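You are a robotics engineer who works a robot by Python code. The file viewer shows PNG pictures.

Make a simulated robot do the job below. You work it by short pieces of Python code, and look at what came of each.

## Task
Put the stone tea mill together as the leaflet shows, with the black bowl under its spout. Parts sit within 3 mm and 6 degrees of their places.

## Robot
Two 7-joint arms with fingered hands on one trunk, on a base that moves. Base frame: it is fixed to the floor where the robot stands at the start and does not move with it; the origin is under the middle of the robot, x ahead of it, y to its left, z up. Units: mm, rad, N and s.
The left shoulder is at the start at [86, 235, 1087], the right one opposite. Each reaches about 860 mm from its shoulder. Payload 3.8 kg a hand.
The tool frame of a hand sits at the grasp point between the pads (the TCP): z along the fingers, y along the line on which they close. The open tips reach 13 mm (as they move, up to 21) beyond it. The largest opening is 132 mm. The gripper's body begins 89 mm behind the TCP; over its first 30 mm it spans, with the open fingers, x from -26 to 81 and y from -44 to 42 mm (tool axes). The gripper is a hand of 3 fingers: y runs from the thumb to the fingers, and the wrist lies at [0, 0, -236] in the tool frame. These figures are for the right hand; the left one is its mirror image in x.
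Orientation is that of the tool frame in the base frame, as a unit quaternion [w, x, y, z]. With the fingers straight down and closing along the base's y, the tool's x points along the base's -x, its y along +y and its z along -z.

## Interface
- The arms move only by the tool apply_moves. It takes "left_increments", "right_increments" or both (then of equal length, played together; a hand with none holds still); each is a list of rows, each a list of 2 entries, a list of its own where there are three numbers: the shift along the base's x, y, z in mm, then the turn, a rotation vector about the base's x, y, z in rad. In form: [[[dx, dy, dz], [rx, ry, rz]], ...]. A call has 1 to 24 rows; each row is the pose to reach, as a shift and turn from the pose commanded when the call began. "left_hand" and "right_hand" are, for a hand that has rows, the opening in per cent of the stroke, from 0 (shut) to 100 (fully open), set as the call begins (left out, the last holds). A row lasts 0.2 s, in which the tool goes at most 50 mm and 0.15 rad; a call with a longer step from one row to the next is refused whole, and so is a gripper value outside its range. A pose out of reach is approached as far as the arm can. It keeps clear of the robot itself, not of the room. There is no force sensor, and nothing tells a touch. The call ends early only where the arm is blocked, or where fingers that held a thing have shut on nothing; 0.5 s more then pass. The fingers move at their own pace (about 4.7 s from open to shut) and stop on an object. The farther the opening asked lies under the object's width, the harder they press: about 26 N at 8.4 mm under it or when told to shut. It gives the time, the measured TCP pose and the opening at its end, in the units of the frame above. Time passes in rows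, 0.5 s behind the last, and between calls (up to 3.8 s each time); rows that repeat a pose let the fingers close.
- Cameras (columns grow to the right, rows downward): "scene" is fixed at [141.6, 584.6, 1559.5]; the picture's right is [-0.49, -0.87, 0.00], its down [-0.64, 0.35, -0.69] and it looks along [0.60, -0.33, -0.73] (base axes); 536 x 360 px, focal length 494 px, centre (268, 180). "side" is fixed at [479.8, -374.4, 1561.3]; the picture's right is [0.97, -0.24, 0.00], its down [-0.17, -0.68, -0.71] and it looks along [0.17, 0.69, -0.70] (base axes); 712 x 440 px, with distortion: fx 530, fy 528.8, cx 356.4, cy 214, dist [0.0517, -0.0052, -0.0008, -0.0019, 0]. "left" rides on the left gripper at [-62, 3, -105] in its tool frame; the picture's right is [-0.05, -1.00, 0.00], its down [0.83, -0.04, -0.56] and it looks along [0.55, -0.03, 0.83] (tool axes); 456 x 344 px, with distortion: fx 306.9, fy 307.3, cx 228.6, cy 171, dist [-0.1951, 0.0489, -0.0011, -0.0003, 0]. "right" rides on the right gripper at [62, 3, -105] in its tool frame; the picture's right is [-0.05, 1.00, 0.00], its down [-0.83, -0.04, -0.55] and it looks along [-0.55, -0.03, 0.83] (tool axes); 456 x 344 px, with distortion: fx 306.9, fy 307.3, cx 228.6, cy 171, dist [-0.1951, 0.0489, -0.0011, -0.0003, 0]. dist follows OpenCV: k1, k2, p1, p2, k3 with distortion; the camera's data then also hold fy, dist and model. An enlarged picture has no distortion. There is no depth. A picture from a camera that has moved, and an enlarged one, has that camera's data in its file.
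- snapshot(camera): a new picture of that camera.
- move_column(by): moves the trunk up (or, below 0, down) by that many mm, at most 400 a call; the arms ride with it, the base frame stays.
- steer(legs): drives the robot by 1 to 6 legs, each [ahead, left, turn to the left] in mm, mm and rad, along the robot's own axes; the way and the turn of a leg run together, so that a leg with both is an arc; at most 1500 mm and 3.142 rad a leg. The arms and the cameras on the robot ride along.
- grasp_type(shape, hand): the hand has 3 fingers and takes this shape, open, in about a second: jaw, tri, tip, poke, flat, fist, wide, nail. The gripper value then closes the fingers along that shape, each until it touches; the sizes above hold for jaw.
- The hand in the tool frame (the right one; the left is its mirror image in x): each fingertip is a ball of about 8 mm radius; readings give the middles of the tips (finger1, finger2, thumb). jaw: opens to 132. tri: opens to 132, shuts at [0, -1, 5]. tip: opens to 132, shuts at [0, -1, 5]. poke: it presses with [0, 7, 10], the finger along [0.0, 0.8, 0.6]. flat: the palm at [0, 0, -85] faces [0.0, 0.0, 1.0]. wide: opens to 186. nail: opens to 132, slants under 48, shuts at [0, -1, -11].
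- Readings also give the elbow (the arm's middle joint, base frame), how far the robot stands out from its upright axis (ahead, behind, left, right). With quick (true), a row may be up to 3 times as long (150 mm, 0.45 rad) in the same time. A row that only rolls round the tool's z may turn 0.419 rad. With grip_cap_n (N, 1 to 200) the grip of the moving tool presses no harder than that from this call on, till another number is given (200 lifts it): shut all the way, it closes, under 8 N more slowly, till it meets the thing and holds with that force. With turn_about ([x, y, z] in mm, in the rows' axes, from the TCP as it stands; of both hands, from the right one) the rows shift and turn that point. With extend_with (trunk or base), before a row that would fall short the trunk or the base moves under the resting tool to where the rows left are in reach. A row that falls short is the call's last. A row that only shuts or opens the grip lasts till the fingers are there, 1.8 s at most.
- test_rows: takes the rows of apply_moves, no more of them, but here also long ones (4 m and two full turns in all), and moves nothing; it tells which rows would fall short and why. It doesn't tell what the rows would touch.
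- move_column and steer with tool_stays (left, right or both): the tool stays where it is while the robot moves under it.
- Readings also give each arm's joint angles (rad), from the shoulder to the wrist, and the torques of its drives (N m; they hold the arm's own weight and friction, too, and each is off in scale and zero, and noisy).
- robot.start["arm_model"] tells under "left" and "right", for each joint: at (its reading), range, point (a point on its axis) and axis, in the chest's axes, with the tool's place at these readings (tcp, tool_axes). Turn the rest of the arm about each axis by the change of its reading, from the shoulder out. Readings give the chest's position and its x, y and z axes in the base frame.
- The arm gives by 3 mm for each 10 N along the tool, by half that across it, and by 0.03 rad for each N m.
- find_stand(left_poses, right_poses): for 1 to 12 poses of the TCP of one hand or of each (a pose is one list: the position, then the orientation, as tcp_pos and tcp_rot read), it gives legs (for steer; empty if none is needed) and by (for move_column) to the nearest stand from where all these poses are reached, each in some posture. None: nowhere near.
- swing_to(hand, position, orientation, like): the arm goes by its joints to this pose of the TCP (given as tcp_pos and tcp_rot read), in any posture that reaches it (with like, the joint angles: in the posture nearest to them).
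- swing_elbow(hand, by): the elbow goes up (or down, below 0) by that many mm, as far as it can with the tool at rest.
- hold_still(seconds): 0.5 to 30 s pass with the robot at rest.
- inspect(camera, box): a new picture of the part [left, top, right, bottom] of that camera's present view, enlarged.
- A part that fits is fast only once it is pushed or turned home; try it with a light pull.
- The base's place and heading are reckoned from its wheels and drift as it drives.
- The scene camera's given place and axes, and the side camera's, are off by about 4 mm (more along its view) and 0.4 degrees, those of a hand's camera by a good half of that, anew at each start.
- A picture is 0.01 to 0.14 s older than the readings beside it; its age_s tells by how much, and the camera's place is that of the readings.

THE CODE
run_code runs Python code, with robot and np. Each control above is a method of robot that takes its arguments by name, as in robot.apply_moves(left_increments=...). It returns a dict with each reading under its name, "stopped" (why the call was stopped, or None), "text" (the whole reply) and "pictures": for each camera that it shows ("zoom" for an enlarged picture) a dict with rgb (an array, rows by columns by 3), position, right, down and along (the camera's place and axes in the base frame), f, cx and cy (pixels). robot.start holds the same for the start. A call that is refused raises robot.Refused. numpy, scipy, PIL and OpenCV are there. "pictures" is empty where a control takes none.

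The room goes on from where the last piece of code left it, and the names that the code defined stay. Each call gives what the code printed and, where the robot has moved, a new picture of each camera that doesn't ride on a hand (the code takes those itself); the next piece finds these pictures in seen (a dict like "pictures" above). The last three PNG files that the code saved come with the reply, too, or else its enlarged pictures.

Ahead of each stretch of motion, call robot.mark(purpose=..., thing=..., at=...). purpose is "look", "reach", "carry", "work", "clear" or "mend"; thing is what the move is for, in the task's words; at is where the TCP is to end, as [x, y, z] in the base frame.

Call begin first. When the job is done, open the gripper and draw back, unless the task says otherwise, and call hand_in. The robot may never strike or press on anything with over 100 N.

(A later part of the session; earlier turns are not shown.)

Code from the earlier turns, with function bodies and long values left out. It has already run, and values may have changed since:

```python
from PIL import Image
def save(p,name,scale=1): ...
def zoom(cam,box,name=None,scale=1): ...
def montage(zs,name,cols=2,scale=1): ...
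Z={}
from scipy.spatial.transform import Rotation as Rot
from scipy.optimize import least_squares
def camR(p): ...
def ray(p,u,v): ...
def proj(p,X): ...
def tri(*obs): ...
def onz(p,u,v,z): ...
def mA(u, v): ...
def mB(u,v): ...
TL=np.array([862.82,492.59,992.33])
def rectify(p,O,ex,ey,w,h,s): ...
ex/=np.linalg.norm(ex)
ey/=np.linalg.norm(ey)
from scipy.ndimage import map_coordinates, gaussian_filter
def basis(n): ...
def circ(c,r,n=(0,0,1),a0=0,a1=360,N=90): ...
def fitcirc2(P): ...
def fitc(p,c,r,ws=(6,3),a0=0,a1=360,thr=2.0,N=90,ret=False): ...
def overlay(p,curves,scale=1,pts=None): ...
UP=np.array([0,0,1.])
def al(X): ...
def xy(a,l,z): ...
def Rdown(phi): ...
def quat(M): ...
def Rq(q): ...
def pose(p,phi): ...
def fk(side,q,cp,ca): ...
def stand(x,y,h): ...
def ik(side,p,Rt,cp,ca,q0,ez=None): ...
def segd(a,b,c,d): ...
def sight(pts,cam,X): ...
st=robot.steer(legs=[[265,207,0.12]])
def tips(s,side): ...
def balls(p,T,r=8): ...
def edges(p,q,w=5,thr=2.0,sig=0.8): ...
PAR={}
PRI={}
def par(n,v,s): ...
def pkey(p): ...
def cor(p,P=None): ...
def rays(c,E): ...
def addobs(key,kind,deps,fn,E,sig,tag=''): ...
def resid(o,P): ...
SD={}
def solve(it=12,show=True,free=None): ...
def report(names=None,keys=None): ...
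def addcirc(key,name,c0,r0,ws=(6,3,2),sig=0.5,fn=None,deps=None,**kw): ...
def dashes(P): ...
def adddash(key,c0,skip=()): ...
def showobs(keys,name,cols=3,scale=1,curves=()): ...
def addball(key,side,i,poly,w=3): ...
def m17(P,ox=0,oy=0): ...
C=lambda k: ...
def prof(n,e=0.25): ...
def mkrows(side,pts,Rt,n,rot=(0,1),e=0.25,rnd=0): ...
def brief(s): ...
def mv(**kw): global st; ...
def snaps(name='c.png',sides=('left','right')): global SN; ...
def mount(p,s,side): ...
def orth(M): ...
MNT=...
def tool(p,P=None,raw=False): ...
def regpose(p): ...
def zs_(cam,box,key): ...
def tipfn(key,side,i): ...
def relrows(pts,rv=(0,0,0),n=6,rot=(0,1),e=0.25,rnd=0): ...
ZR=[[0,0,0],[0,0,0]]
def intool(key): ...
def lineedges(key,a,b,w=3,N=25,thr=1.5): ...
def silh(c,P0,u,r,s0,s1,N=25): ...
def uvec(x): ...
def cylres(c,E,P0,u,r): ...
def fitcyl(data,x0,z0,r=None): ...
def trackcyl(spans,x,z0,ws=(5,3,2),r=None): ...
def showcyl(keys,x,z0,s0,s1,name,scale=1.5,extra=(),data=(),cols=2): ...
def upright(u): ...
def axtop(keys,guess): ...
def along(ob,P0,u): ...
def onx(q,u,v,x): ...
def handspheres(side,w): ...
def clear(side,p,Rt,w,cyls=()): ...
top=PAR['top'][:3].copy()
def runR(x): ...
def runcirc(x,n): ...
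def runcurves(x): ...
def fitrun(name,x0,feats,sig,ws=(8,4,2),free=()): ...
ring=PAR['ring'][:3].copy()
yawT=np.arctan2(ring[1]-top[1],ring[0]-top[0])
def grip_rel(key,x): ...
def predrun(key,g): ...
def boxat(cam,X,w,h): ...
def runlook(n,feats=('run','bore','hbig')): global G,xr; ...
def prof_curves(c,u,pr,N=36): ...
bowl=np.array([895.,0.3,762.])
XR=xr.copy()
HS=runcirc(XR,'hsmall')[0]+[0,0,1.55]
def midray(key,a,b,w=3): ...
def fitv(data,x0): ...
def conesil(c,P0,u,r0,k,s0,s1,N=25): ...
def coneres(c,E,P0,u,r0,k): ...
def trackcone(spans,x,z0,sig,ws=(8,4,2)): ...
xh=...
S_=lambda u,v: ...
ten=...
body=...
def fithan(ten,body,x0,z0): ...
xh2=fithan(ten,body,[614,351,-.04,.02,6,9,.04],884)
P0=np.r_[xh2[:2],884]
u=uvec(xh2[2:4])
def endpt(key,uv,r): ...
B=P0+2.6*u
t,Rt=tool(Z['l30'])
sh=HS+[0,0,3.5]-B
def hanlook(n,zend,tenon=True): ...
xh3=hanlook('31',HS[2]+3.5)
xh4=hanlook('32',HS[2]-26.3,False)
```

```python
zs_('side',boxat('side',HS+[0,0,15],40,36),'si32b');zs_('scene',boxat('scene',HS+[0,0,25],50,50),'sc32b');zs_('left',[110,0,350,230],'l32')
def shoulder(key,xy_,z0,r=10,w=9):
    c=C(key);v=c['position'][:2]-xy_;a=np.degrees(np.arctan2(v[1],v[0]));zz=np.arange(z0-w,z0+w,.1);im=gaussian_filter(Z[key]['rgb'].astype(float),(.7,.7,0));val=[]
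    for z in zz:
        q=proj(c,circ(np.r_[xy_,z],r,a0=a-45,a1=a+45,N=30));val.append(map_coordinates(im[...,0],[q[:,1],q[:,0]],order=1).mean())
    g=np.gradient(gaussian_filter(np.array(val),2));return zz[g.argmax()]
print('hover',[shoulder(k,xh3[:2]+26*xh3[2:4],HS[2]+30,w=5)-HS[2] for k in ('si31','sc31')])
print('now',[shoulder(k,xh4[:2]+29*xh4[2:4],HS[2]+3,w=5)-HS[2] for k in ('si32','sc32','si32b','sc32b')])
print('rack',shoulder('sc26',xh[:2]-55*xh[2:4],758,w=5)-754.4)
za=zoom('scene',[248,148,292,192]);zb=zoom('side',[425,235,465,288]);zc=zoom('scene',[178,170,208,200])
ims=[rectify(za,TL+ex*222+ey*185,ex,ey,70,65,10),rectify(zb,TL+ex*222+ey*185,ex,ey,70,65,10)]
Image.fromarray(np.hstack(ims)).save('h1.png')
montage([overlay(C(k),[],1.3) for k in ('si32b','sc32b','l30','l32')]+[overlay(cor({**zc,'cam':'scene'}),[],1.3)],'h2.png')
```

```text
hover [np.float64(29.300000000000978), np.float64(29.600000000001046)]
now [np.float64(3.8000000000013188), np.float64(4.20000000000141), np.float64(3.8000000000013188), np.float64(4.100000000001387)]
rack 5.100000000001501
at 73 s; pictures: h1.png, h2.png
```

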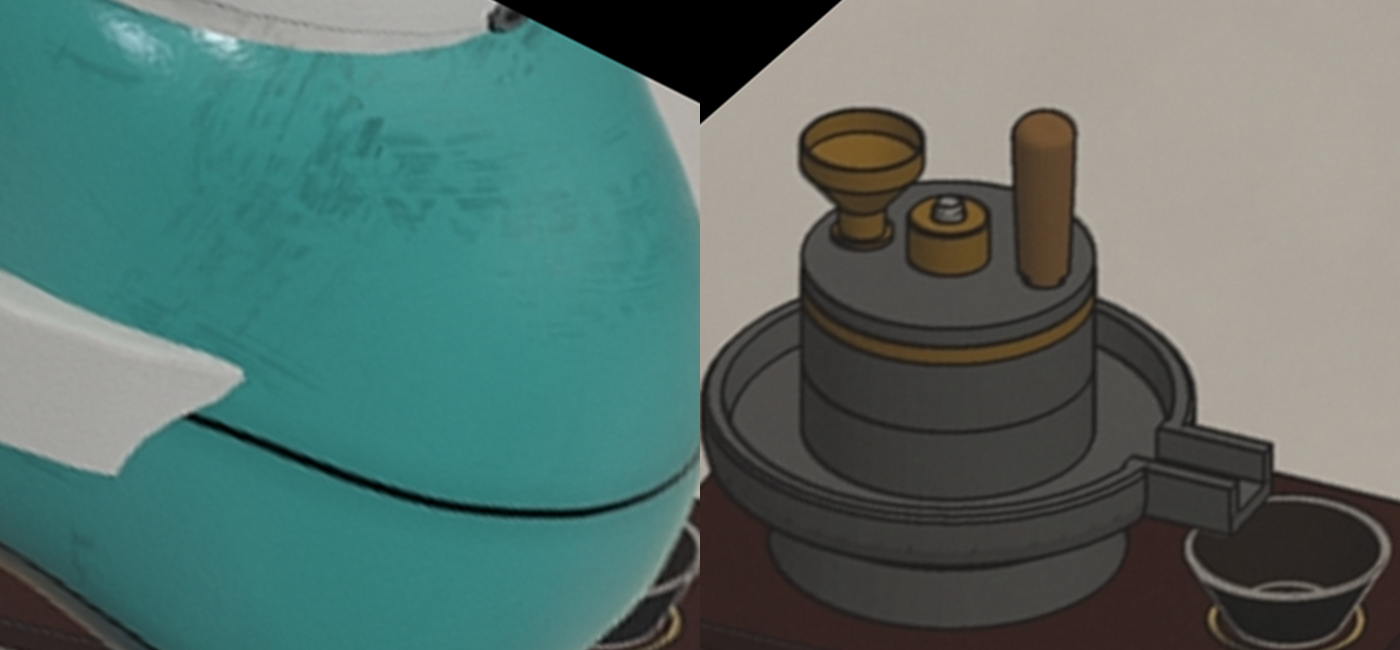

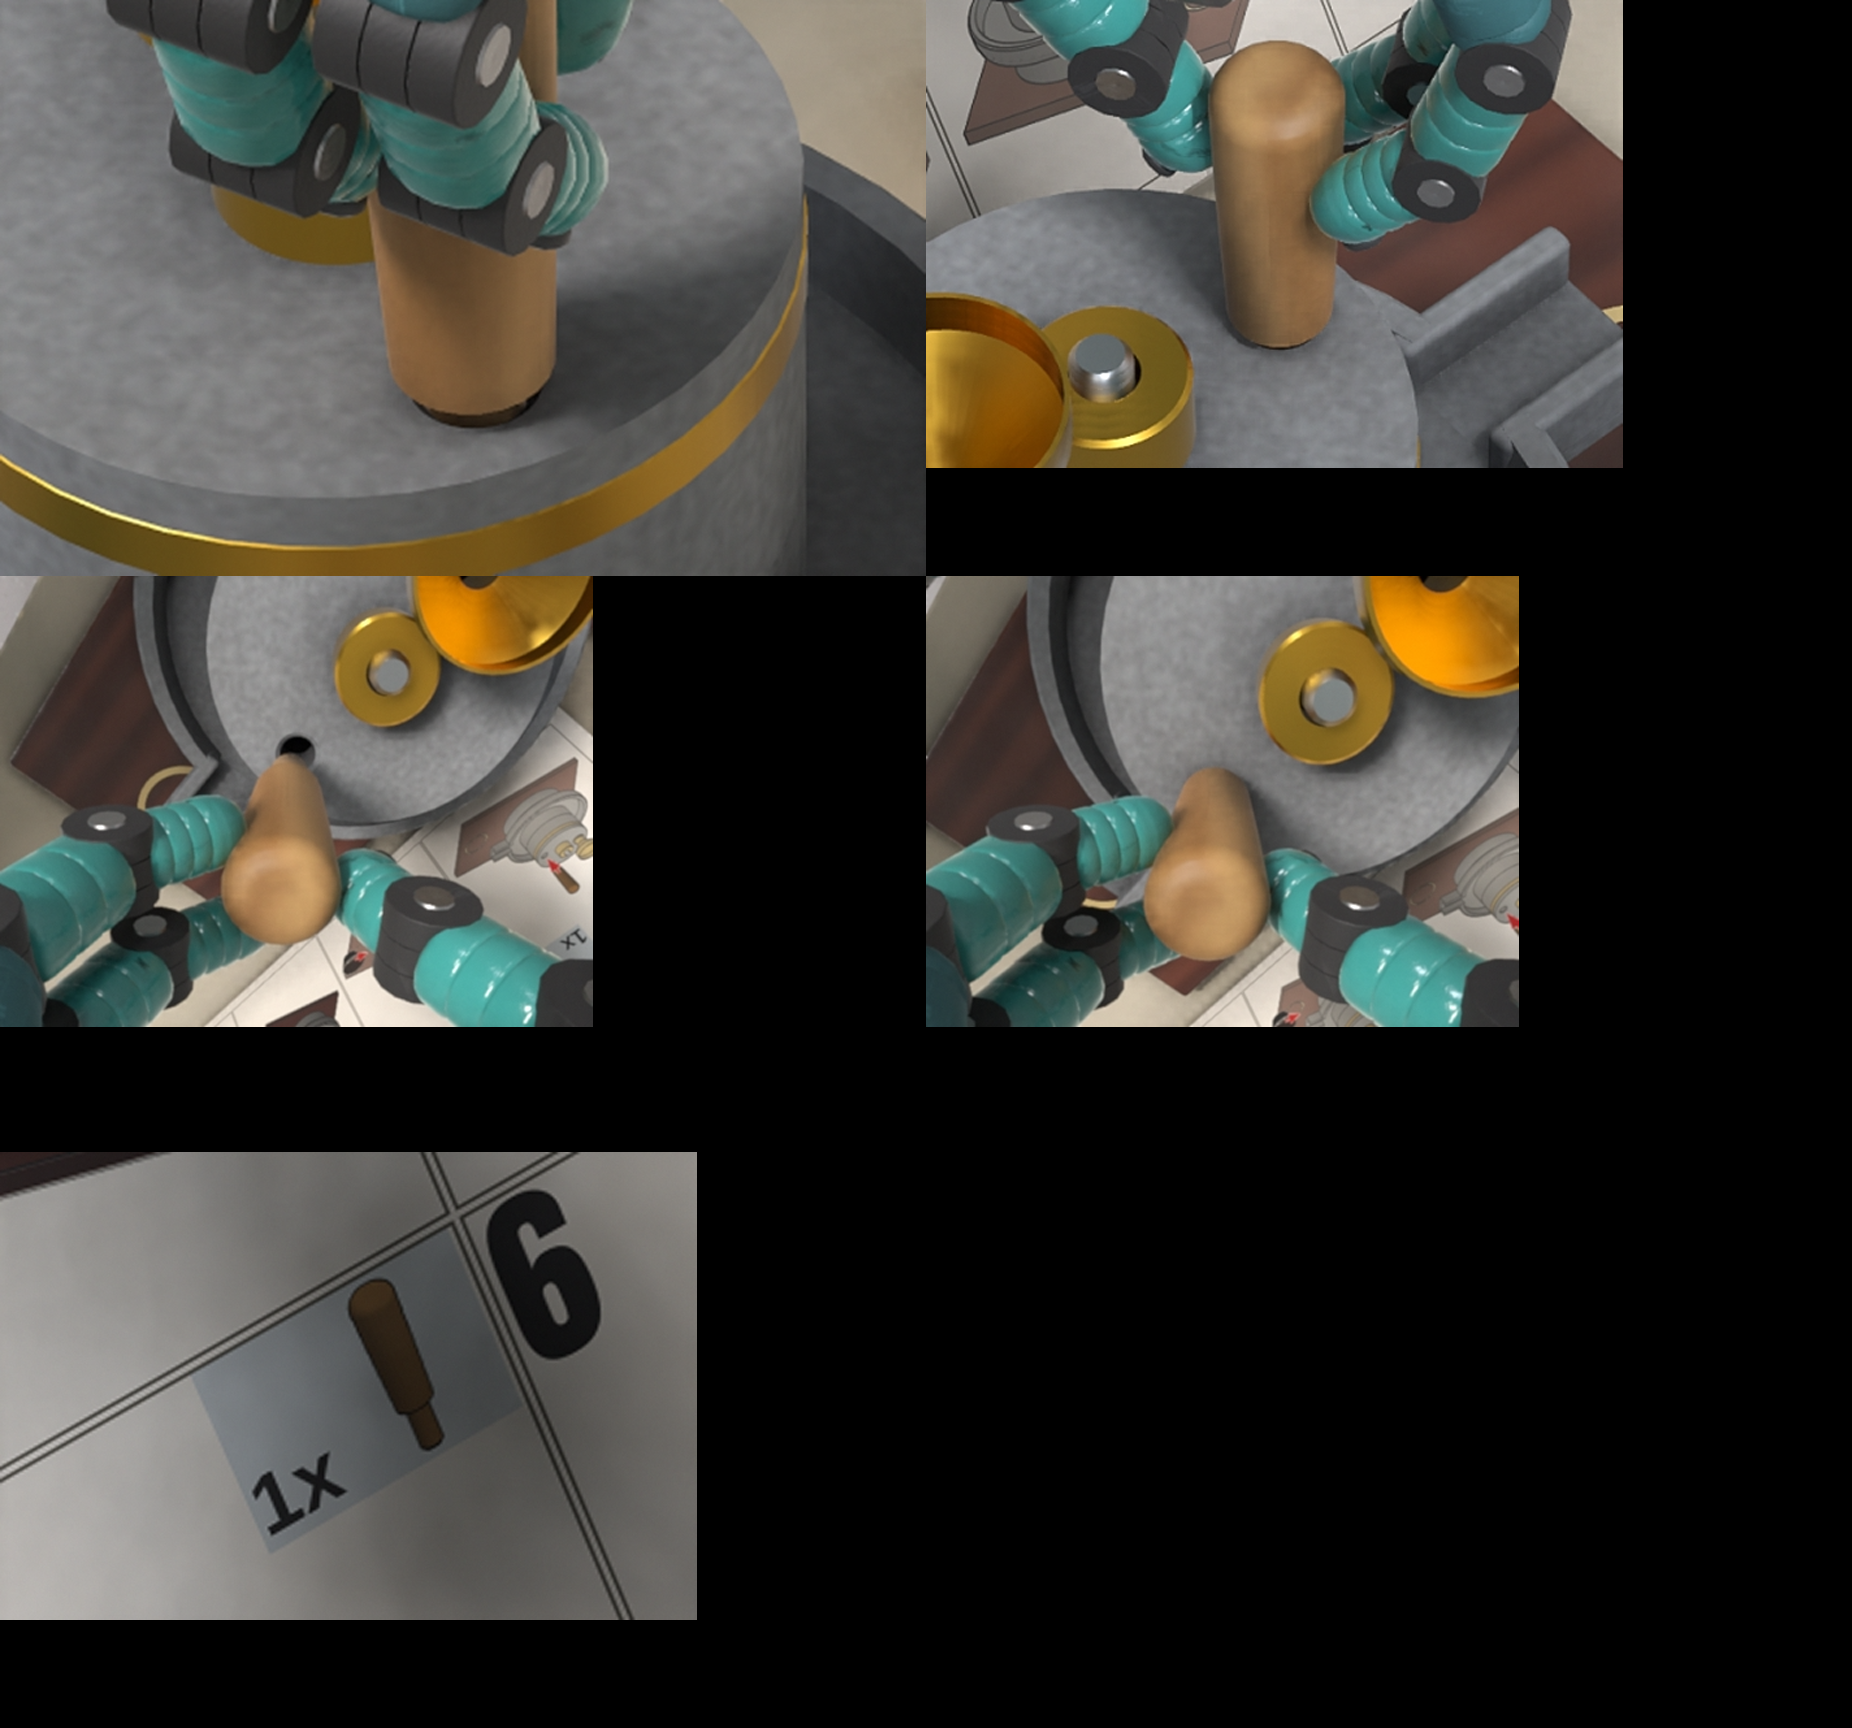

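```python
def topsupport(key,cxy,zs):
    c=C(key);v=c['position'][:2]-cxy;v/=np.linalg.norm(v);n=np.array([-v[1],v[0]])
    P=np.array([np.r_[cxy+n*s,zs+74.5] for s in np.linspace(-1,1,5)]);e=edges(Z[key],proj(c,P),9);o,d=ray(c,*np.median(e,0));X=along((c,*np.median(e,0)),np.r_[cxy,zs],UP);el=np.arcsin(-d[2]);return np.degrees(el),(X[2]-zs)*np.cos(el)
res=[topsupport('si26',xh[:2],759.5),topsupport('sc26',xh[:2],759.5),topsupport('sc32b',xh4[:2]+95*xh4[2:4],HS[2]+4)];print(res)
for rf in (5,7,9):
    print('fillet',rf,'length above shoulder',[round((H-rf-(12.5-rf)*np.sin(np.radians(e)))/np.cos(np.radians(e))+rf,2) for e,H in res])
zb=zoom('side',[428,237,462,275]);im=rectify(zb,TL+ex*227+ey*191,ex,ey,42,42,24);Image.fromarray(im).save('h3.png')
```

```text
[(np.float64(36.73833063661222), np.float64(58.33587818963059)), (np.float64(47.87125235098441), np.float64(50.68887892880895)), (np.float64(49.54741218344563), np.float64(49.79162392496071))]
fillet 5 length above shoulder [np.float64(65.96), np.float64(64.82), np.float64(65.24)]
fillet 7 length above shoulder [np.float64(66.95), np.float64(66.05), np.float64(66.5)]
fillet 9 length above shoulder [np.float64(67.95), np.float64(67.28), np.float64(67.77)]
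at 73 s; pictures: h3.png
```

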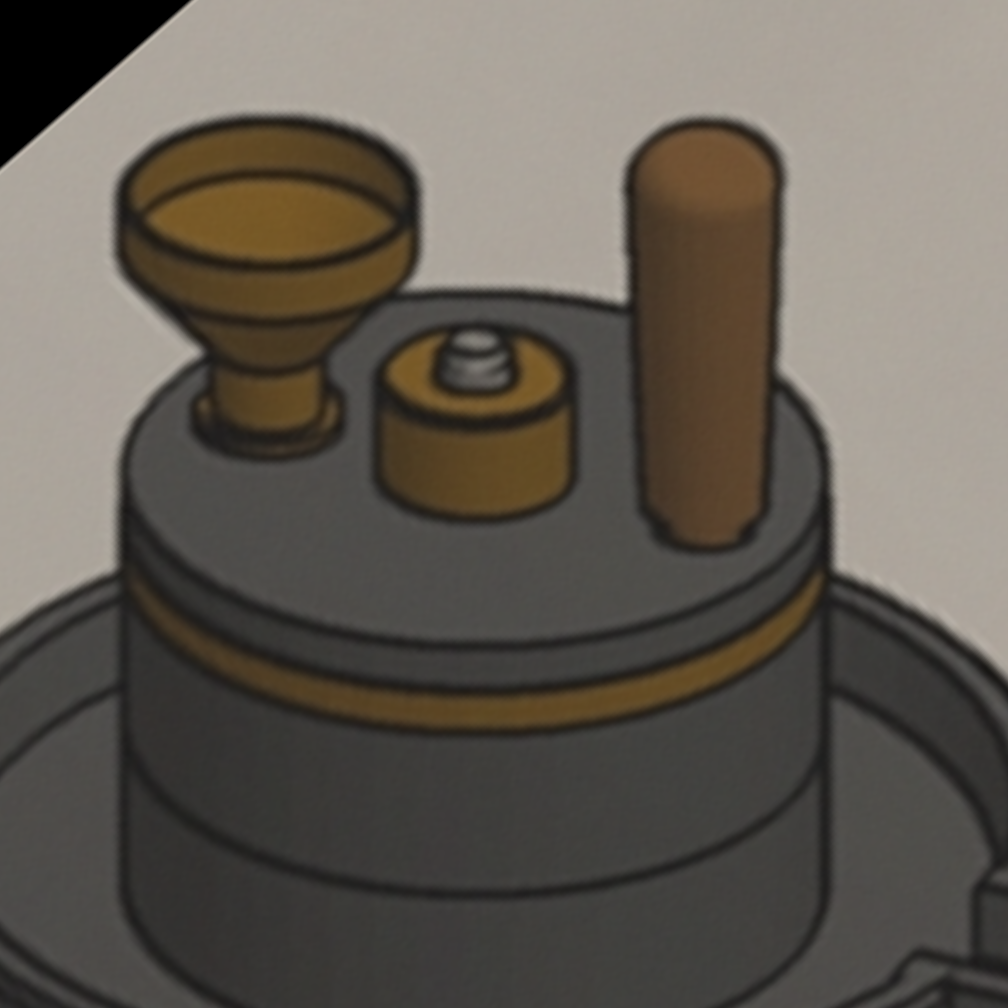

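```python
robot.mark(purpose='clear',thing='wooden handle',at=[660,540,1000])
rows=[ZR]*4+mkrows('left',[np.array(st['left_tcp_pos'])+[0,0,62],[660,540,1000]],Rdown(-40),11,rot=(0.3,1),rnd=20,e=0.3)
mv(left_increments=rows,left_hand=36)
zs_('right',[125,10,325,175],'r33');zs_('scene',[298,100,358,152],'sc33b');zs_('side',boxat('side',XR[:3]+[0,0,15],85,85),'si33');zs_('scene',boxat('scene',XR[:3]+[0,0,15],85,80),'sc33')
zs_('side',[320,225,395,300],'si33s');zs_('scene',[258,210,320,265],'sc33s')
print(addcirc('r33','bowl',bowl,39,(6,3,2)),addcirc('sc33b','bowl',bowl,38.7,(4,2),a0=230,a1=360),addcirc('si20b','bowl',bowl,39,(4,2)))
solve(4,show=False,free=['bowl',pkey(Z['r33'])]);report(['bowl',pkey(Z['r33'])],['r33','sc33b','si20b']);print(tool(Z['r33'])[0])
montage([overlay(C(k),[circ(PAR['bowl'][:3],PAR['bowl'][3],N=30)],1.3) for k in ('r33','sc33b','si33','sc33')],'h4.png')
montage([overlay(C(k),[circ(ring,31.1,N=30)],1.4) for k in ('si33s','sc33s')],'h5.png')
```

```text
t 77.3 stopped None chest [296.5, 233.8, 1081.0]
left [659.4, 541.9, 999.6] phi -40.1 zax [-3. -3.] w 47.6 tips [[-12.4, 32.1, 4.2], [12.3, 30.7, 4.6], [0.4, -32.9, 4.2]] 
   q [1.911, 1.504, -1.0, 2.011, -1.225, 1.789, 1.778] tq [11.3, 2.9, 5.48, -2.02, -0.07, 0.1, -0.01] elbow [461.1, 753.6, 1163.2]
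right [891.4, -0.9, 823.9] phi -77.7 zax [-3.  3.] w 102.5 tips [[11.8, 59.3, 4.3], [-12.4, 59.8, 5.8], [-0.7, -60.8, 3.7]] 
   q [1.677, 1.141, -1.145, 1.332, 1.548, -1.539, -2.676] tq [17.63, 5.68, 8.59, 0.22, 0.1, -0.12, 0.07] elbow [643.4, -167.0, 1072.4]
(array([895.34,   0.91, 762.  ]), np.float64(39.54547850003788)) (array([894.84,   0.29, 762.  ]), np.float64(39.05176227820309)) (array([895.22,   0.32, 762.  ]), np.float64(38.78743266626353))
bowl [895.06   0.33 762.11  38.92] +- [0.1  0.07 0.1  0.06]
pose_right_902.5_-64.3_928.6 [-0.63  1.12 -2.01 -0.52  0.28  0.1 ] +- [0.24 0.23 0.3  1.1  1.12 1.48]
r33/bowl:0.14(90) sc33b/bowl:0.10(85) si20b/bowl:0.14(74)
[891.29  -1.35 822.13]
at 77 s; pictures: scene, side, h4.png, h5.png
```

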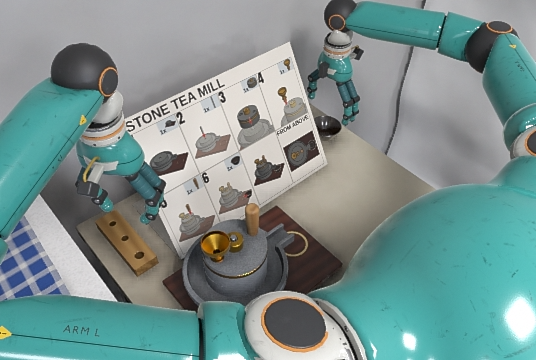

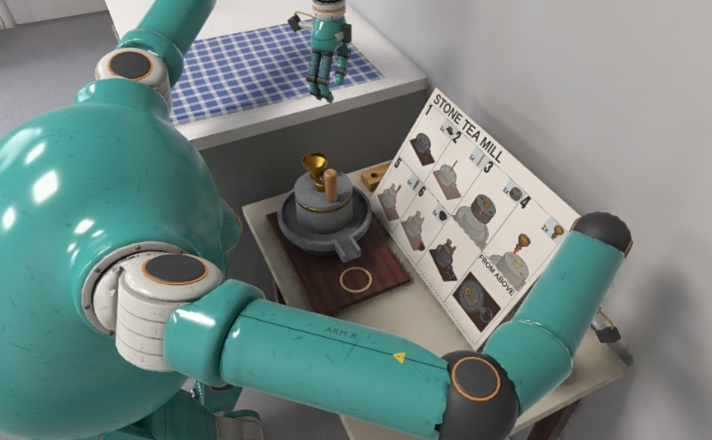

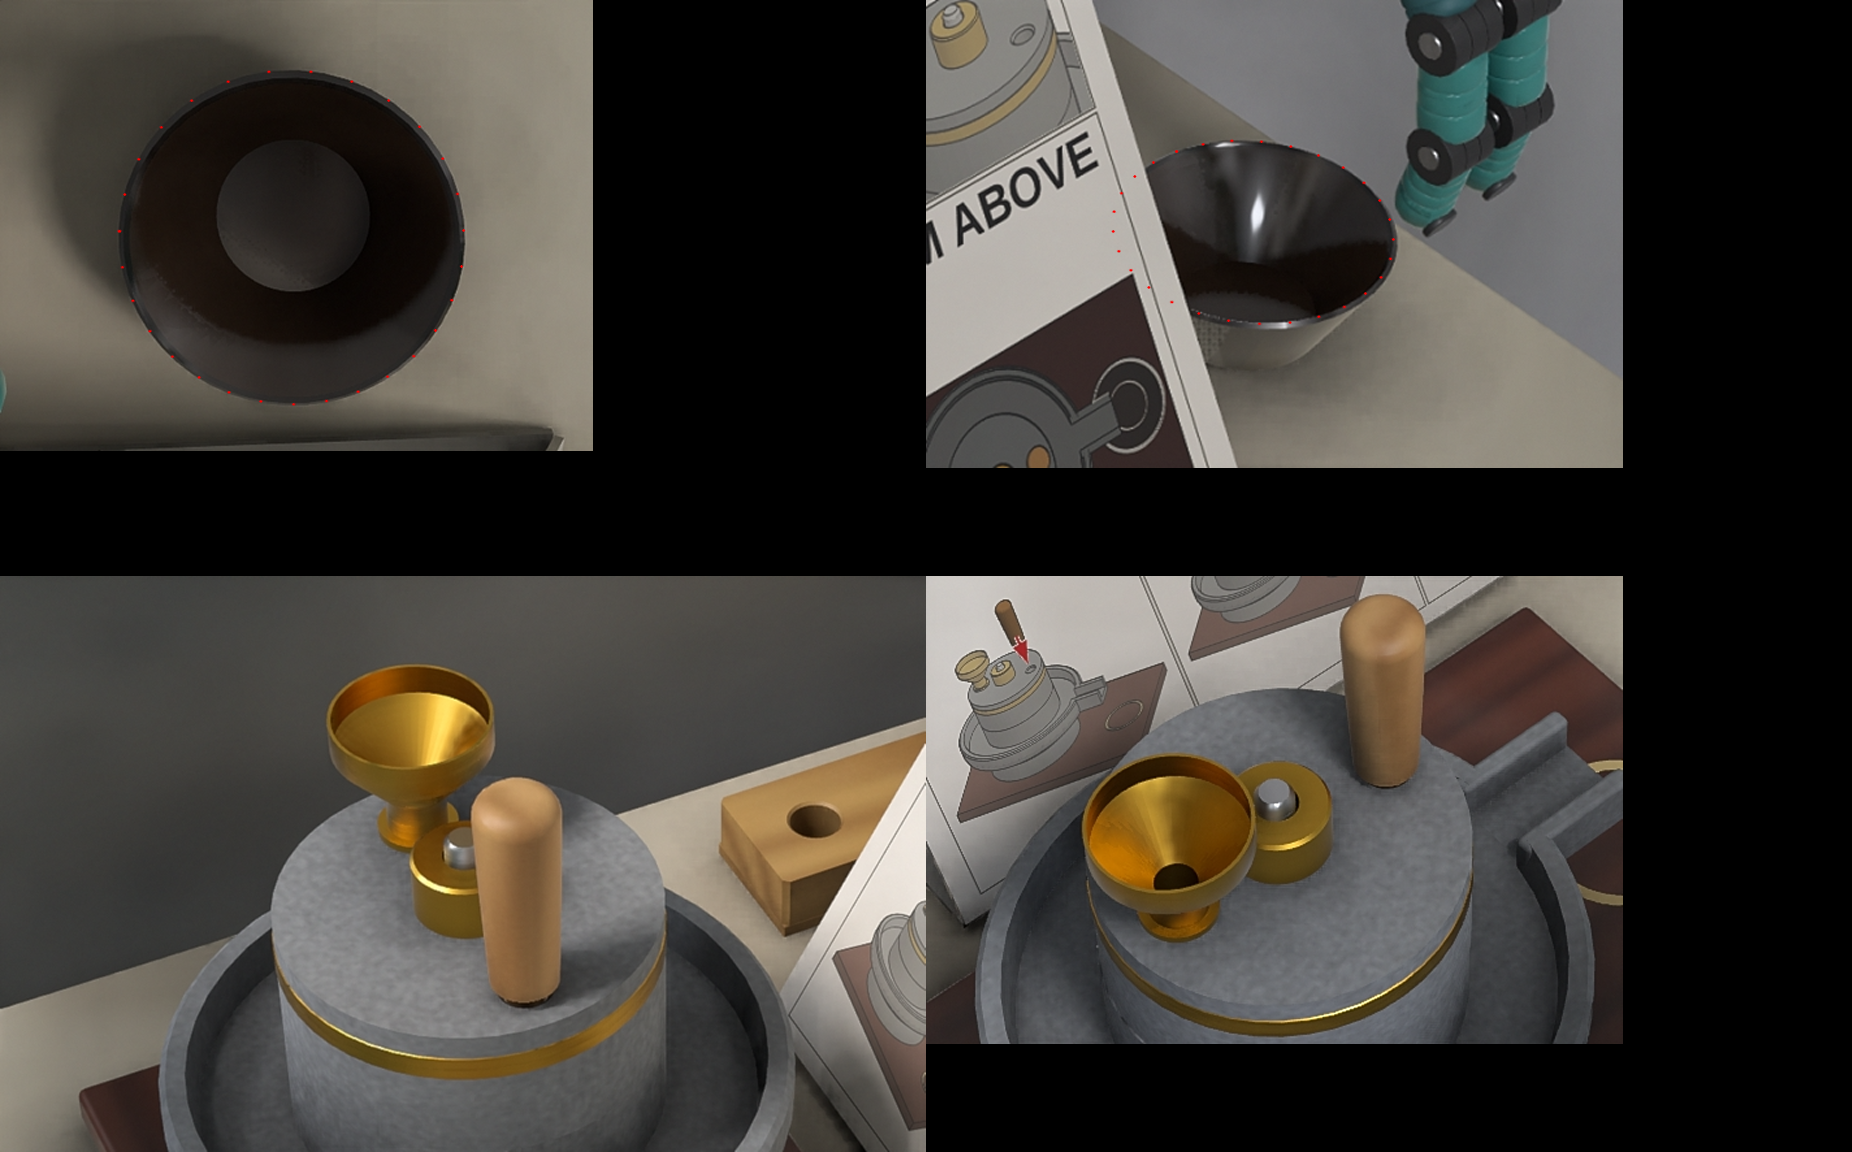

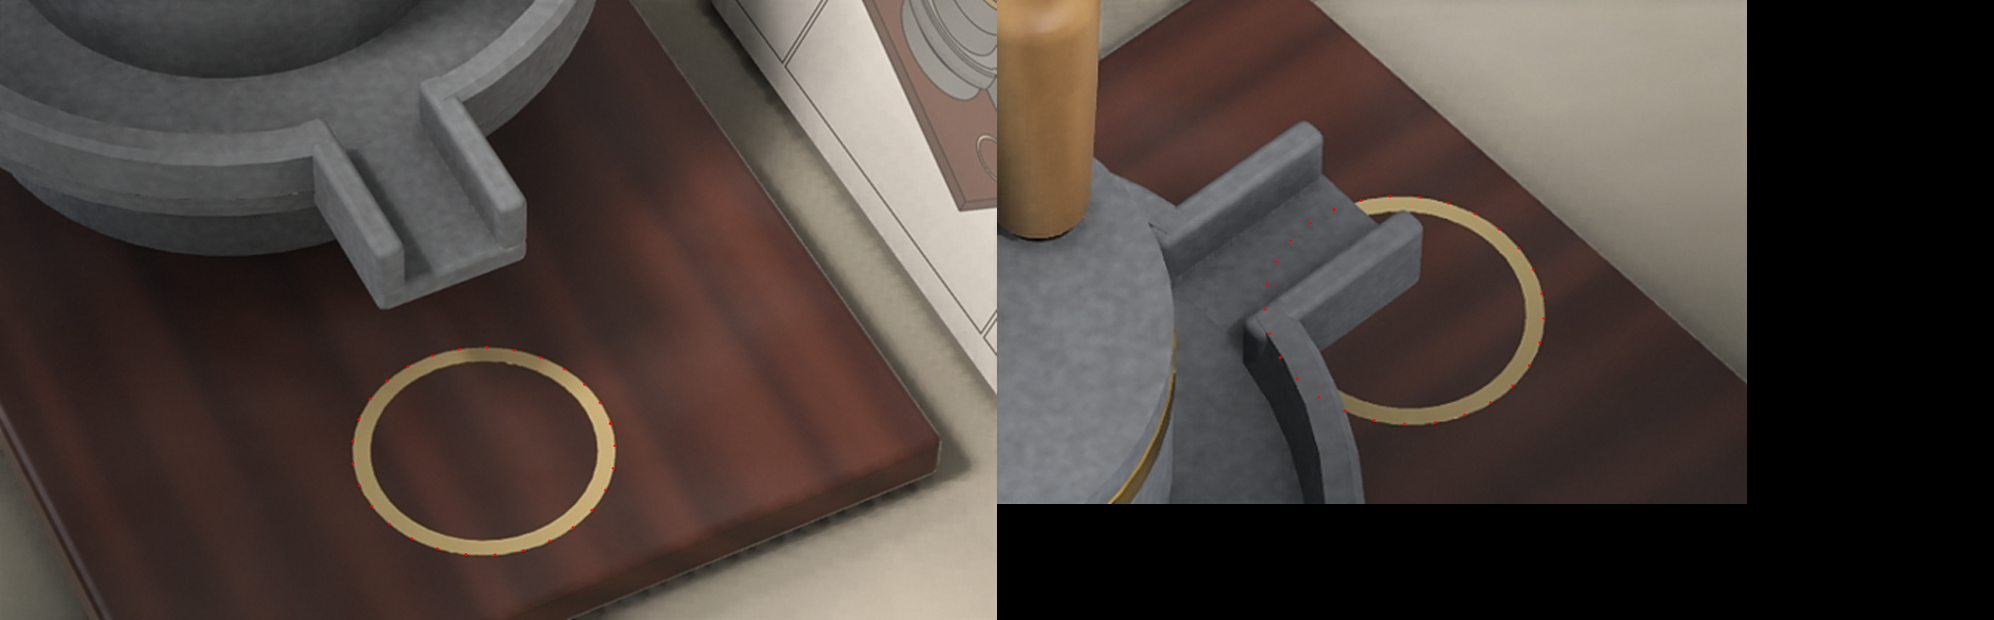

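```python
print('spout underside',tri((C('si33s'),383/1.4,308/1.4),(C('sc33s'),(1419-997)/1.4,280/1.4)),'top',tri((C('si33s'),390/1.4,250/1.4),(C('sc33s'),(1411-997)/1.4,218/1.4)))
print('board corner',tri((C('si33s'),939/1.4,438/1.4),(C('sc33'),(1527-926)/1.3,(607-576)/1.3)))
PAR[pkey(Z['r33'])]=PRI[pkey(Z['r33'])][0].copy()
t,Rt=tool(Z['r33']);b=fitc(C('r33'),bowl,39.3,(4,2));print(b,t)
RT=Rdown(281.7);goal=np.r_[b[0][:2],764.2]-0.2*RT[:,1]
robot.mark(purpose='reach',thing='black bowl',at=[float(v) for v in goal])
mv(right_increments=relrows([[*(goal-t)[:2],-30],goal-t],Rot.from_matrix(RT@Rt.T).as_rotvec(),n=7,rot=(0,.5),rnd=12))
zs_('right',[60,70,400,290],'r34');zs_('scene',[295,90,365,155],'sc34b')
print(fitc(intool('r34'),[0,0,2.3],39.4,(8,4,2)),fitc(C('r34'),bowl,39.4,(8,4,2)))
montage([overlay(C(k),[circ(bowl,39.3,N=30)],1.6) for k in ('r34','sc34b')],'h6.png')
```

```text
spout underside (array([614.02, 264.14, 789.1 ]), array([0.49, 0.49])) top (array([616.63, 265.19, 807.98]), array([0.05, 0.05]))
board corner (array([740.59, 229.58, 744.2 ]), array([0.42, 0.42]))
(array([895.34,   0.91, 762.  ]), np.float64(39.55), np.float64(0.04), 90) [891.68  -1.65 824.04]
t 79.0 stopped None chest [296.7, 233.8, 1081.0]
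left [660.4, 539.6, 1000.4] phi -40.1 zax [-4. -1.] w 47.6 tips [[-12.4, 32.1, 4.2], [12.3, 30.7, 4.6], [0.4, -32.9, 4.2]] 
   q [1.913, 1.503, -1.0, 2.011, -1.225, 1.791, 1.78] tq [10.53, 3.44, 5.4, -1.69, 0.04, 0.03, -0.03] elbow [463.3, 747.5, 1160.9]
right [894.9, -0.2, 765.6] phi -78.1 zax [6. 1.] w 102.5 tips [[11.8, 59.3, 4.3], [-12.4, 59.8, 5.8], [-0.7, -60.8, 3.7]] 
   q [1.593, 1.082, -1.162, 1.283, 1.489, -1.442, -2.679] tq [17.33, 6.91, 8.48, 1.17, 0.05, -0.01, 0.1] elbow [642.8, -160.3, 1042.2]
(array([-0.27, -0.41,  2.3 ]), np.float64(38.52), np.float64(0.12), 79) (array([895.03,   1.21, 762.  ]), np.float64(39.12), np.float64(0.13), 79)
at 79 s; pictures: scene, side, h6.png
```

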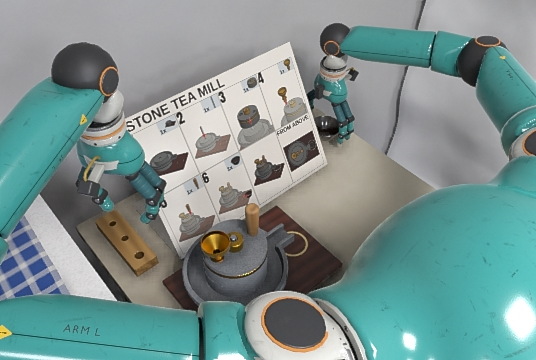

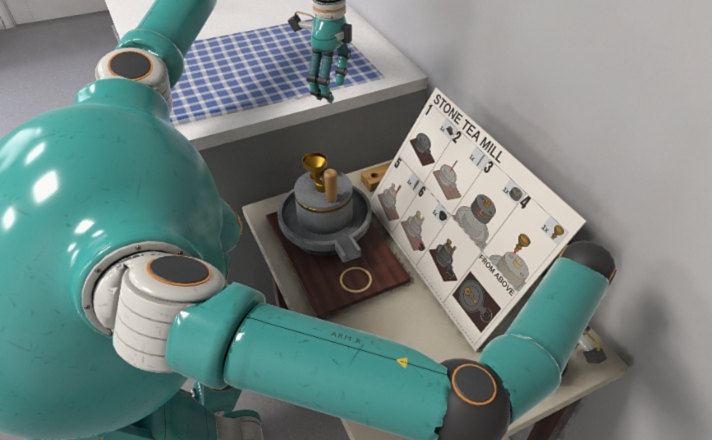

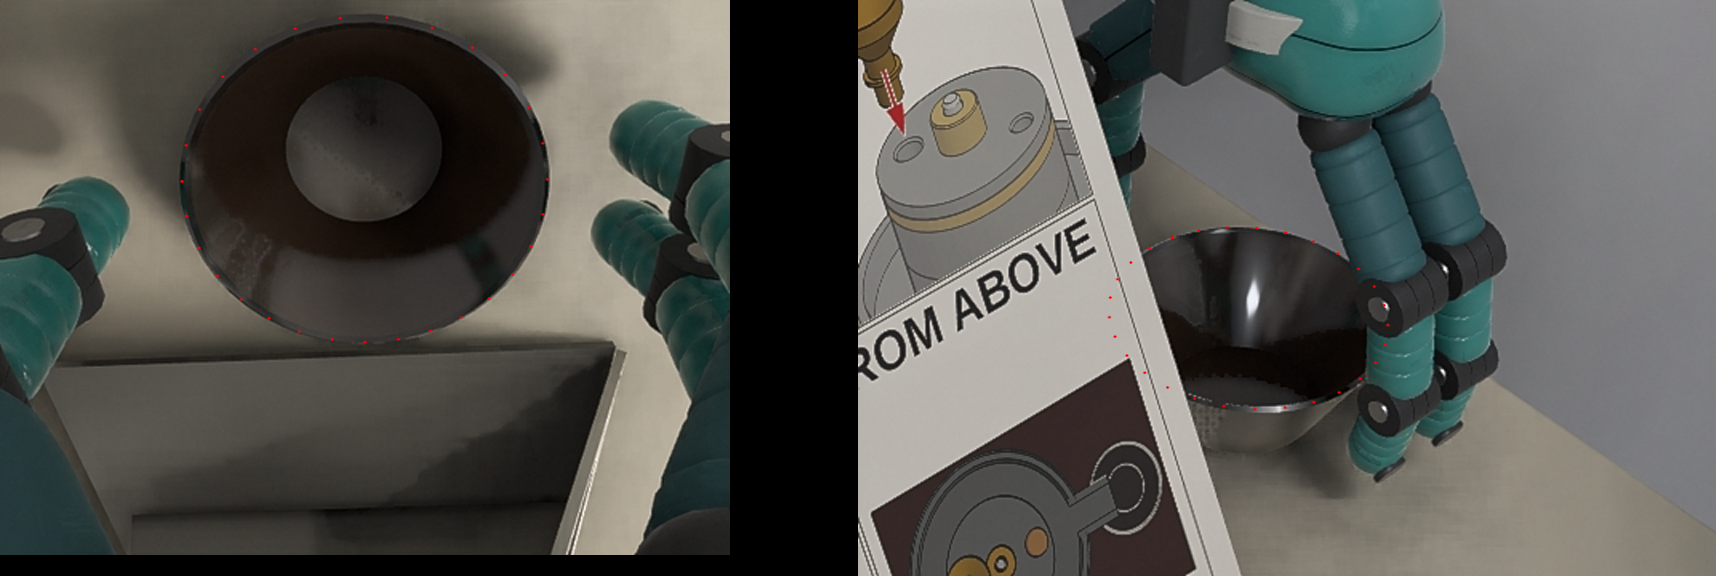

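```python
t,Rt=tool(Z['r34']);sh=[float(v) for v in Rt@np.array([-1.3,-0.6,2.0])]
mv(right_increments=[[sh,[0,0,0]]]*7,right_hand=0,grip_cap_n=8)
zs_('right',[60,70,400,290],'r35');zs_('scene',[295,90,365,155],'sc35b')
for k in ('r33','r34','r35'):
    print(k,fitc(C(k),bowl,39.4,(6,4,2)),fitc(C(k),bowl-[0,0,29],20,(6,4,2),thr=.7),tool(Z[k])[0])
print(fitc(C('si20b'),bowl-[0,0,29],20,(8,4,2),thr=.7),fitc(C('si20b'),bowl-[0,0,27],20,(8,4,2),thr=.7))
montage([overlay(C(k),[circ(bowl,39.3,N=30)],1.6) for k in ('r35','sc35b')],'h7.png')
```

```text
t 80.9 stopped None chest [296.7, 233.8, 1081.0]
left [660.4, 539.6, 1000.4] phi -40.1 zax [-4. -1.] w 47.6 tips [[-12.4, 32.1, 4.2], [12.3, 30.7, 4.6], [0.4, -32.9, 4.2]] 
   q [1.913, 1.503, -1.0, 2.011, -1.225, 1.791, 1.78] tq [10.55, 3.35, 5.4, -1.63, 0.04, 0.06, 0.0] elbow [463.3, 747.5, 1160.9]
right [896.8, 0.9, 765.7] phi -78.1 zax [ 7. -1.] w 71.9 tips [[11.7, 41.8, 5.3], [-12.1, 41.7, 5.4], [-1.1, -48.2, 3.9]] 
   q [1.593, 1.075, -1.162, 1.274, 1.485, -1.438, -2.681] tq [17.51, 6.69, 8.28, 0.27, 0.1, -0.09, 0.07] elbow [649.3, -159.6, 1041.0]
r33 (array([895.34,   0.91, 762.  ]), np.float64(39.55), np.float64(0.04), 90) (array([895.26,   1.42, 733.  ]), np.float64(20.06), np.float64(0.01), 90) [891.68  -1.65 824.04]
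r34 (array([895.03,   1.21, 762.  ]), np.float64(39.12), np.float64(0.13), 79) (array([894.99,   0.92, 733.  ]), np.float64(20.19), np.float64(0.02), 90) [894.76  -0.11 766.09]
r35 (array([897.54,   2.35, 762.  ]), np.float64(39.3), np.float64(0.08), 78) (array([897.4 ,   1.94, 733.  ]), np.float64(20.29), np.float64(0.02), 89) [896.14   1.27 764.85]
(array([895.18,   0.28, 733.  ]), np.float64(20.15), np.float64(0.01), 79) (array([894.18,  -0.62, 735.  ]), np.float64(20.1), np.float64(0.01), 79)
at 81 s; pictures: scene, side, h7.png
```

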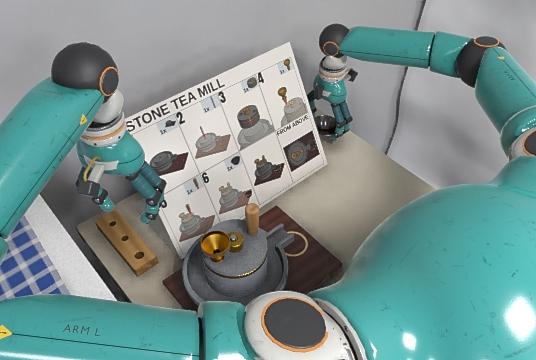

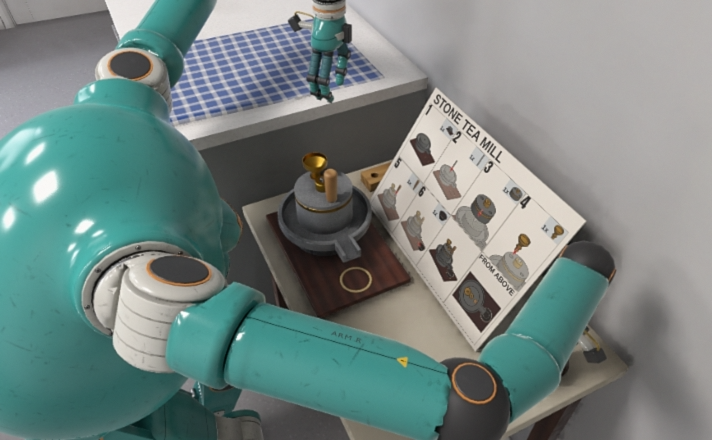

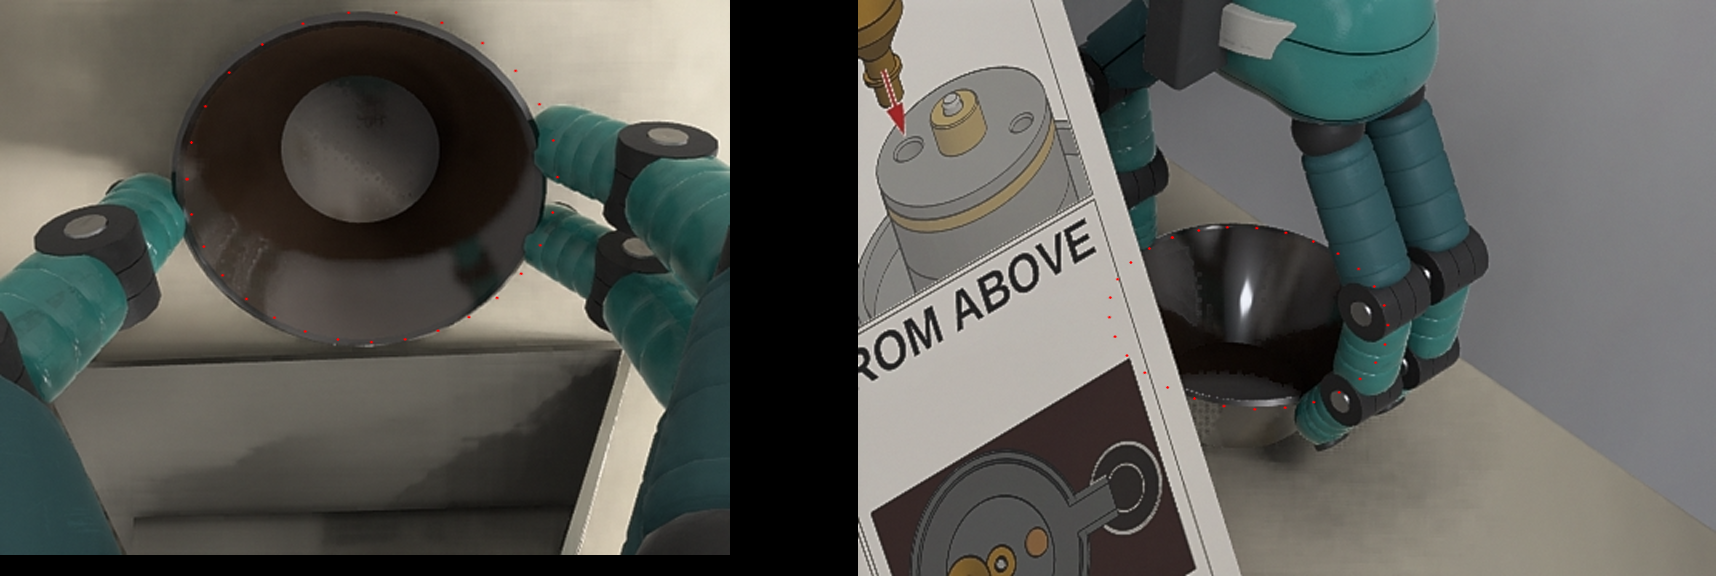

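```python
BF={'rim':(0,39.3),'floor':(-29.1,20.15)}
def bowlc(x,n): u=uvec(x[3:5]);return x[:3]+u*BF[n][0],u,BF[n][1]
def fitbowl(name,x0,feats,sig=(5,5,5,.1,.1),ws=(8,4,2)):
    PAR.pop(name,None);par(name,x0,sig)
    for w in ws:
        for k,ns in feats.items():
            for n in ns:
                c,u,r=bowlc(PAR[name],n);e=edges(Z[k],proj(C(k),circ(c,r,u,N=72)),w,2 if n=='rim' else .7)
                if len(e): addobs(k,'circn',[name],lambda P,n=n:bowlc(P[name],n),e,0.8 if n=='rim' else .5,n)
        solve(5,show=False,free=[name]+[pkey(Z[k]) for k in feats if Z[k]['cam'] in MNT])
    x=PAR[name].copy();print(name,x[:3],'tilt',x[3:5]*1e3,'sd',SD[name]*[1,1,1,1e3,1e3]);return x
def bowlrel(key,x):
    t,Rt=tool(Z[key]);g=Rt.T@(x[:3]-t),Rt.T@uvec(x[3:5]);print('in tool',g[0],g[1]*1e3);return g
def predbowl(key,g):
    t,Rt=tool(Z[key]);u=Rt@g[1];return np.r_[t+Rt@g[0],u[:2]/u[2]]
def bowlcurves(x): return [circ(c,r,u,N=30) for c,u,r in (bowlc(x,n) for n in BF)]
xb=fitbowl('b35',[897.5,2.1,762,0,0],{'r35':list(BF)});GB=bowlrel('r35',xb)
robot.mark(purpose='carry',thing='black bowl',at=[float(ring[0]),float(ring[1]),781.])
mv(right_increments=relrows([[-3,-1,14]],n=3))
zs_('right',[60,70,400,290],'r36');zs_('scene',[295,90,365,155],'sc36b')
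xb=fitbowl('b36',predbowl('r36',GB),{'r36':list(BF)});GB=bowlrel('r36',xb)
montage([overlay(C(k),bowlcurves(xb),1.6) for k in ('r36','sc36b')],'h8.png')
```

```text
b35 [897.51   1.99 762.81] tilt [ 1.97 11.41] sd [0.61 0.59 0.59 7.7  6.38]
in tool [-0.42 -1.48  2.04] [  -9.18   -9.53 -999.91]
t 82.0 stopped None chest [296.7, 233.7, 1081.0]
left [660.4, 539.7, 1000.4] phi -40.1 zax [-4. -1.] w 47.6 tips [[-12.4, 32.1, 4.2], [12.3, 30.7, 4.6], [0.4, -32.9, 4.2]] 
   q [1.913, 1.503, -1.0, 2.011, -1.225, 1.791, 1.78] tq [10.42, 3.36, 5.28, -1.69, 0.06, 0.03, -0.05] elbow [463.3, 747.5, 1160.9]
right [894.2, -0.1, 777.5] phi -78.1 zax [ 7. -1.] w 70.3 tips [[11.8, 40.6, 5.6], [-11.2, 40.5, 4.6], [0.5, -46.9, 3.4]] 
   q [1.604, 1.1, -1.152, 1.307, 1.496, -1.461, -2.669] tq [17.64, 7.38, 8.91, 0.72, 0.07, -0.18, 0.16] elbow [641.8, -164.6, 1049.7]
b36 [895.01   0.12 776.25] tilt [-6.77  0.12] sd [0.62 0.61 0.59 8.27 8.79]
in tool [-0.1  -1.2   1.45] [    1.06     0.99 -1000.  ]
at 82 s; pictures: scene, side, h8.png
```

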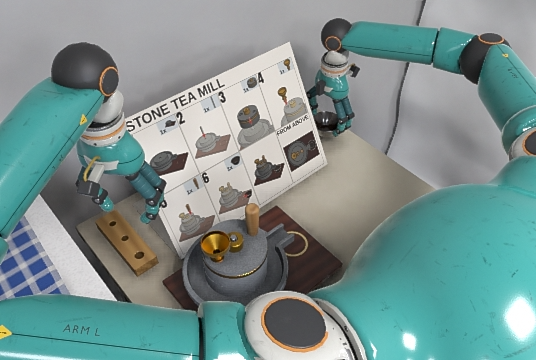

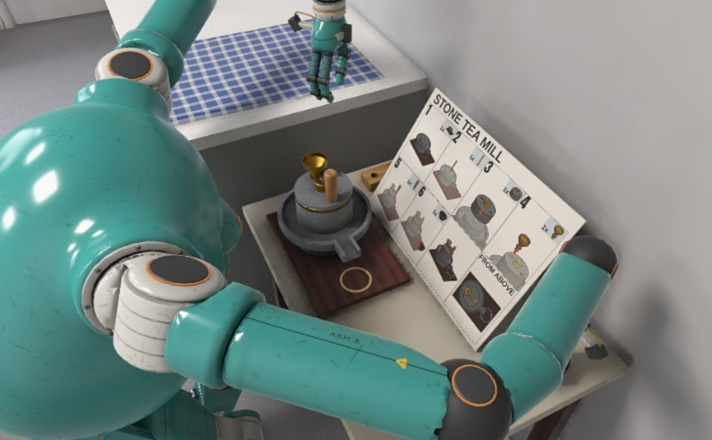

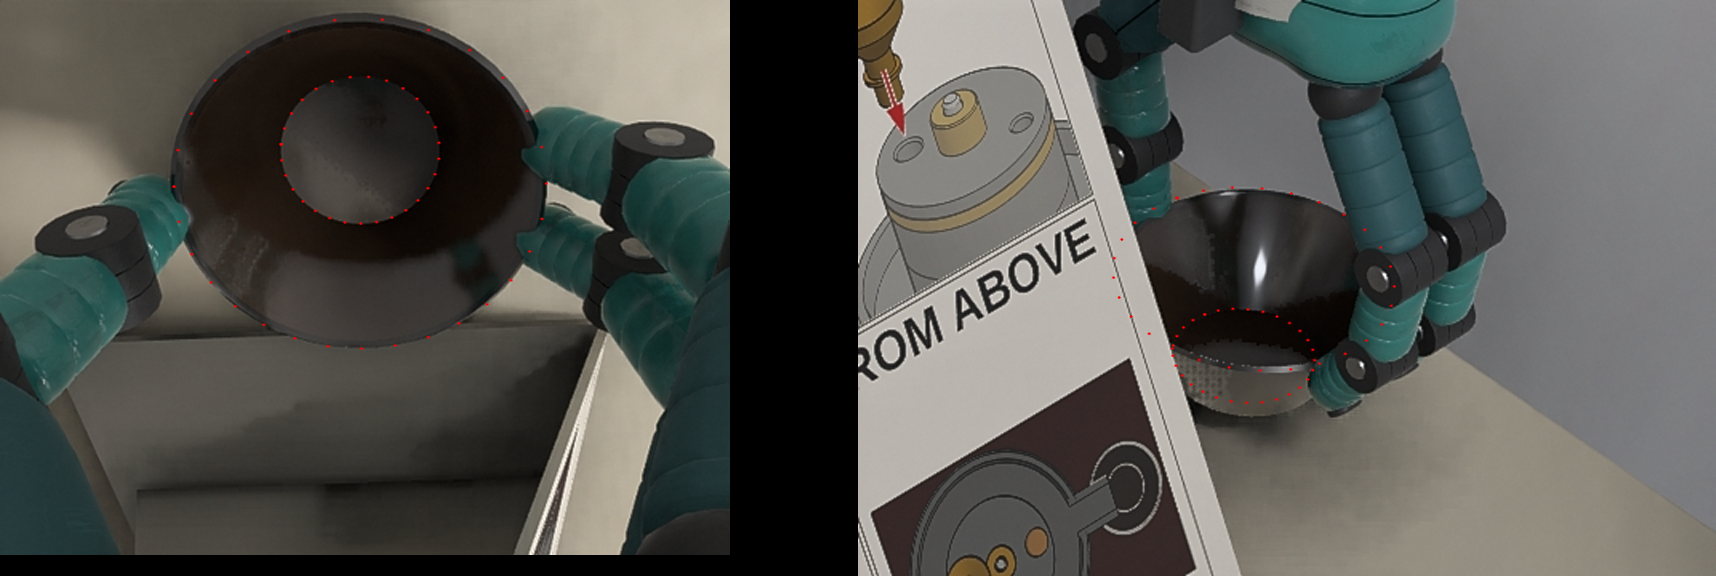

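```python
t,Rt=tool(Z['r36']);sp=np.array([np.cos(yawT),np.sin(yawT),0]);pre=np.r_[ring[:2],784.0]+42*sp
W=[xy(735,-186,800),xy(674,-50,800),pre+35*sp+[0,0,3],pre]
rv=upright(uvec(xb[3:5]))
rows=relrows([w-xb[:3] for w in W],rv,n=20,rnd=35,e=0.3)
print(np.array([al(xb[:3]+r[0]) for r in rows]));print([min(clear('right',t+r[0],Rt,72,{'tray':(top,95,808),'handle':(HS,13,942)}).values()) for r in rows])
tr=robot.test_rows(right_increments=rows);print(tr['text'])
if tr['text'].startswith('every row'):
    mv(right_increments=rows)
    zs_('right',[60,50,400,320],'r37');x0=predbowl('r37',GB);zs_('scene',boxat('scene',x0[:3],75,65),'sc37');zs_('side',boxat('side',x0[:3],85,80),'si37')
    montage([overlay(C(k),bowlcurves(x0)+[circ(ring,31.1,N=30)],1.4) for k in ('r37','sc37','si37')],'h9.png')
```

```text
[[ 870.52 -185.97  777.09]
 [ 861.06 -185.97  778.69]
 [ 847.11 -185.97  781.05]
 [ 828.64 -185.98  784.17]
 [ 805.68 -185.98  788.05]
 [ 778.66 -185.99  792.62]
 [ 753.39 -183.23  796.68]
 [ 733.63 -171.76  799.15]
 [ 719.48 -151.4   800.  ]
 [ 708.27 -126.4   800.  ]
 [ 697.05 -101.4   800.  ]
 [ 686.06  -76.36  799.92]
 [ 678.18  -50.72  798.71]
 [ 674.21  -24.33  796.07]
 [ 673.59    2.7   792.21]
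 [ 673.47   25.77  789.08]
 [ 673.42   44.34  786.76]
 [ 673.43   58.41  785.25]
 [ 673.48   67.96  784.43]
 [ 673.5    72.97  784.  ]]
[32.7, 34.9, 41.0, 51.5, 60.7, 62.6, 66.7, 65.3, 60.2, 59.3, 67.7, 77.3, 83.7, 86.0, 84.8, 83.4, 82.5, 81.8, 81.4, 76.8]
every row is in reach
right fingertips at the last pose, as now bent (base frame): [[604.0, 191.0, 781.0], [599.0, 215.0, 781.0], [688.0, 221.0, 782.0]]
t 86.3 stopped None chest [296.6, 233.7, 1081.1]
left [660.4, 539.6, 1000.5] phi -40.1 zax [-4. -1.] w 47.6 tips [[-12.4, 32.1, 4.2], [12.3, 30.7, 4.6], [0.4, -32.9, 4.2]] 
   q [1.913, 1.503, -1.0, 2.011, -1.225, 1.791, 1.78] tq [10.45, 4.02, 5.26, -1.64, 0.02, 0.0, -0.03] elbow [463.3, 747.5, 1160.9]
right [641.8, 211.8, 785.6] phi -78.1 zax [-5.  4.] w 70.2 tips [[11.8, 40.6, 5.6], [-11.2, 40.5, 4.6], [0.5, -46.9, 3.4]] 
   q [1.662, 0.84, -1.236, 2.142, 1.377, -1.58, -1.58] tq [15.72, 3.06, 8.46, 1.02, 0.23, -0.1, 0.04] elbow [674.0, -86.9, 1023.2]
at 86 s; pictures: scene, side, h9.png
```

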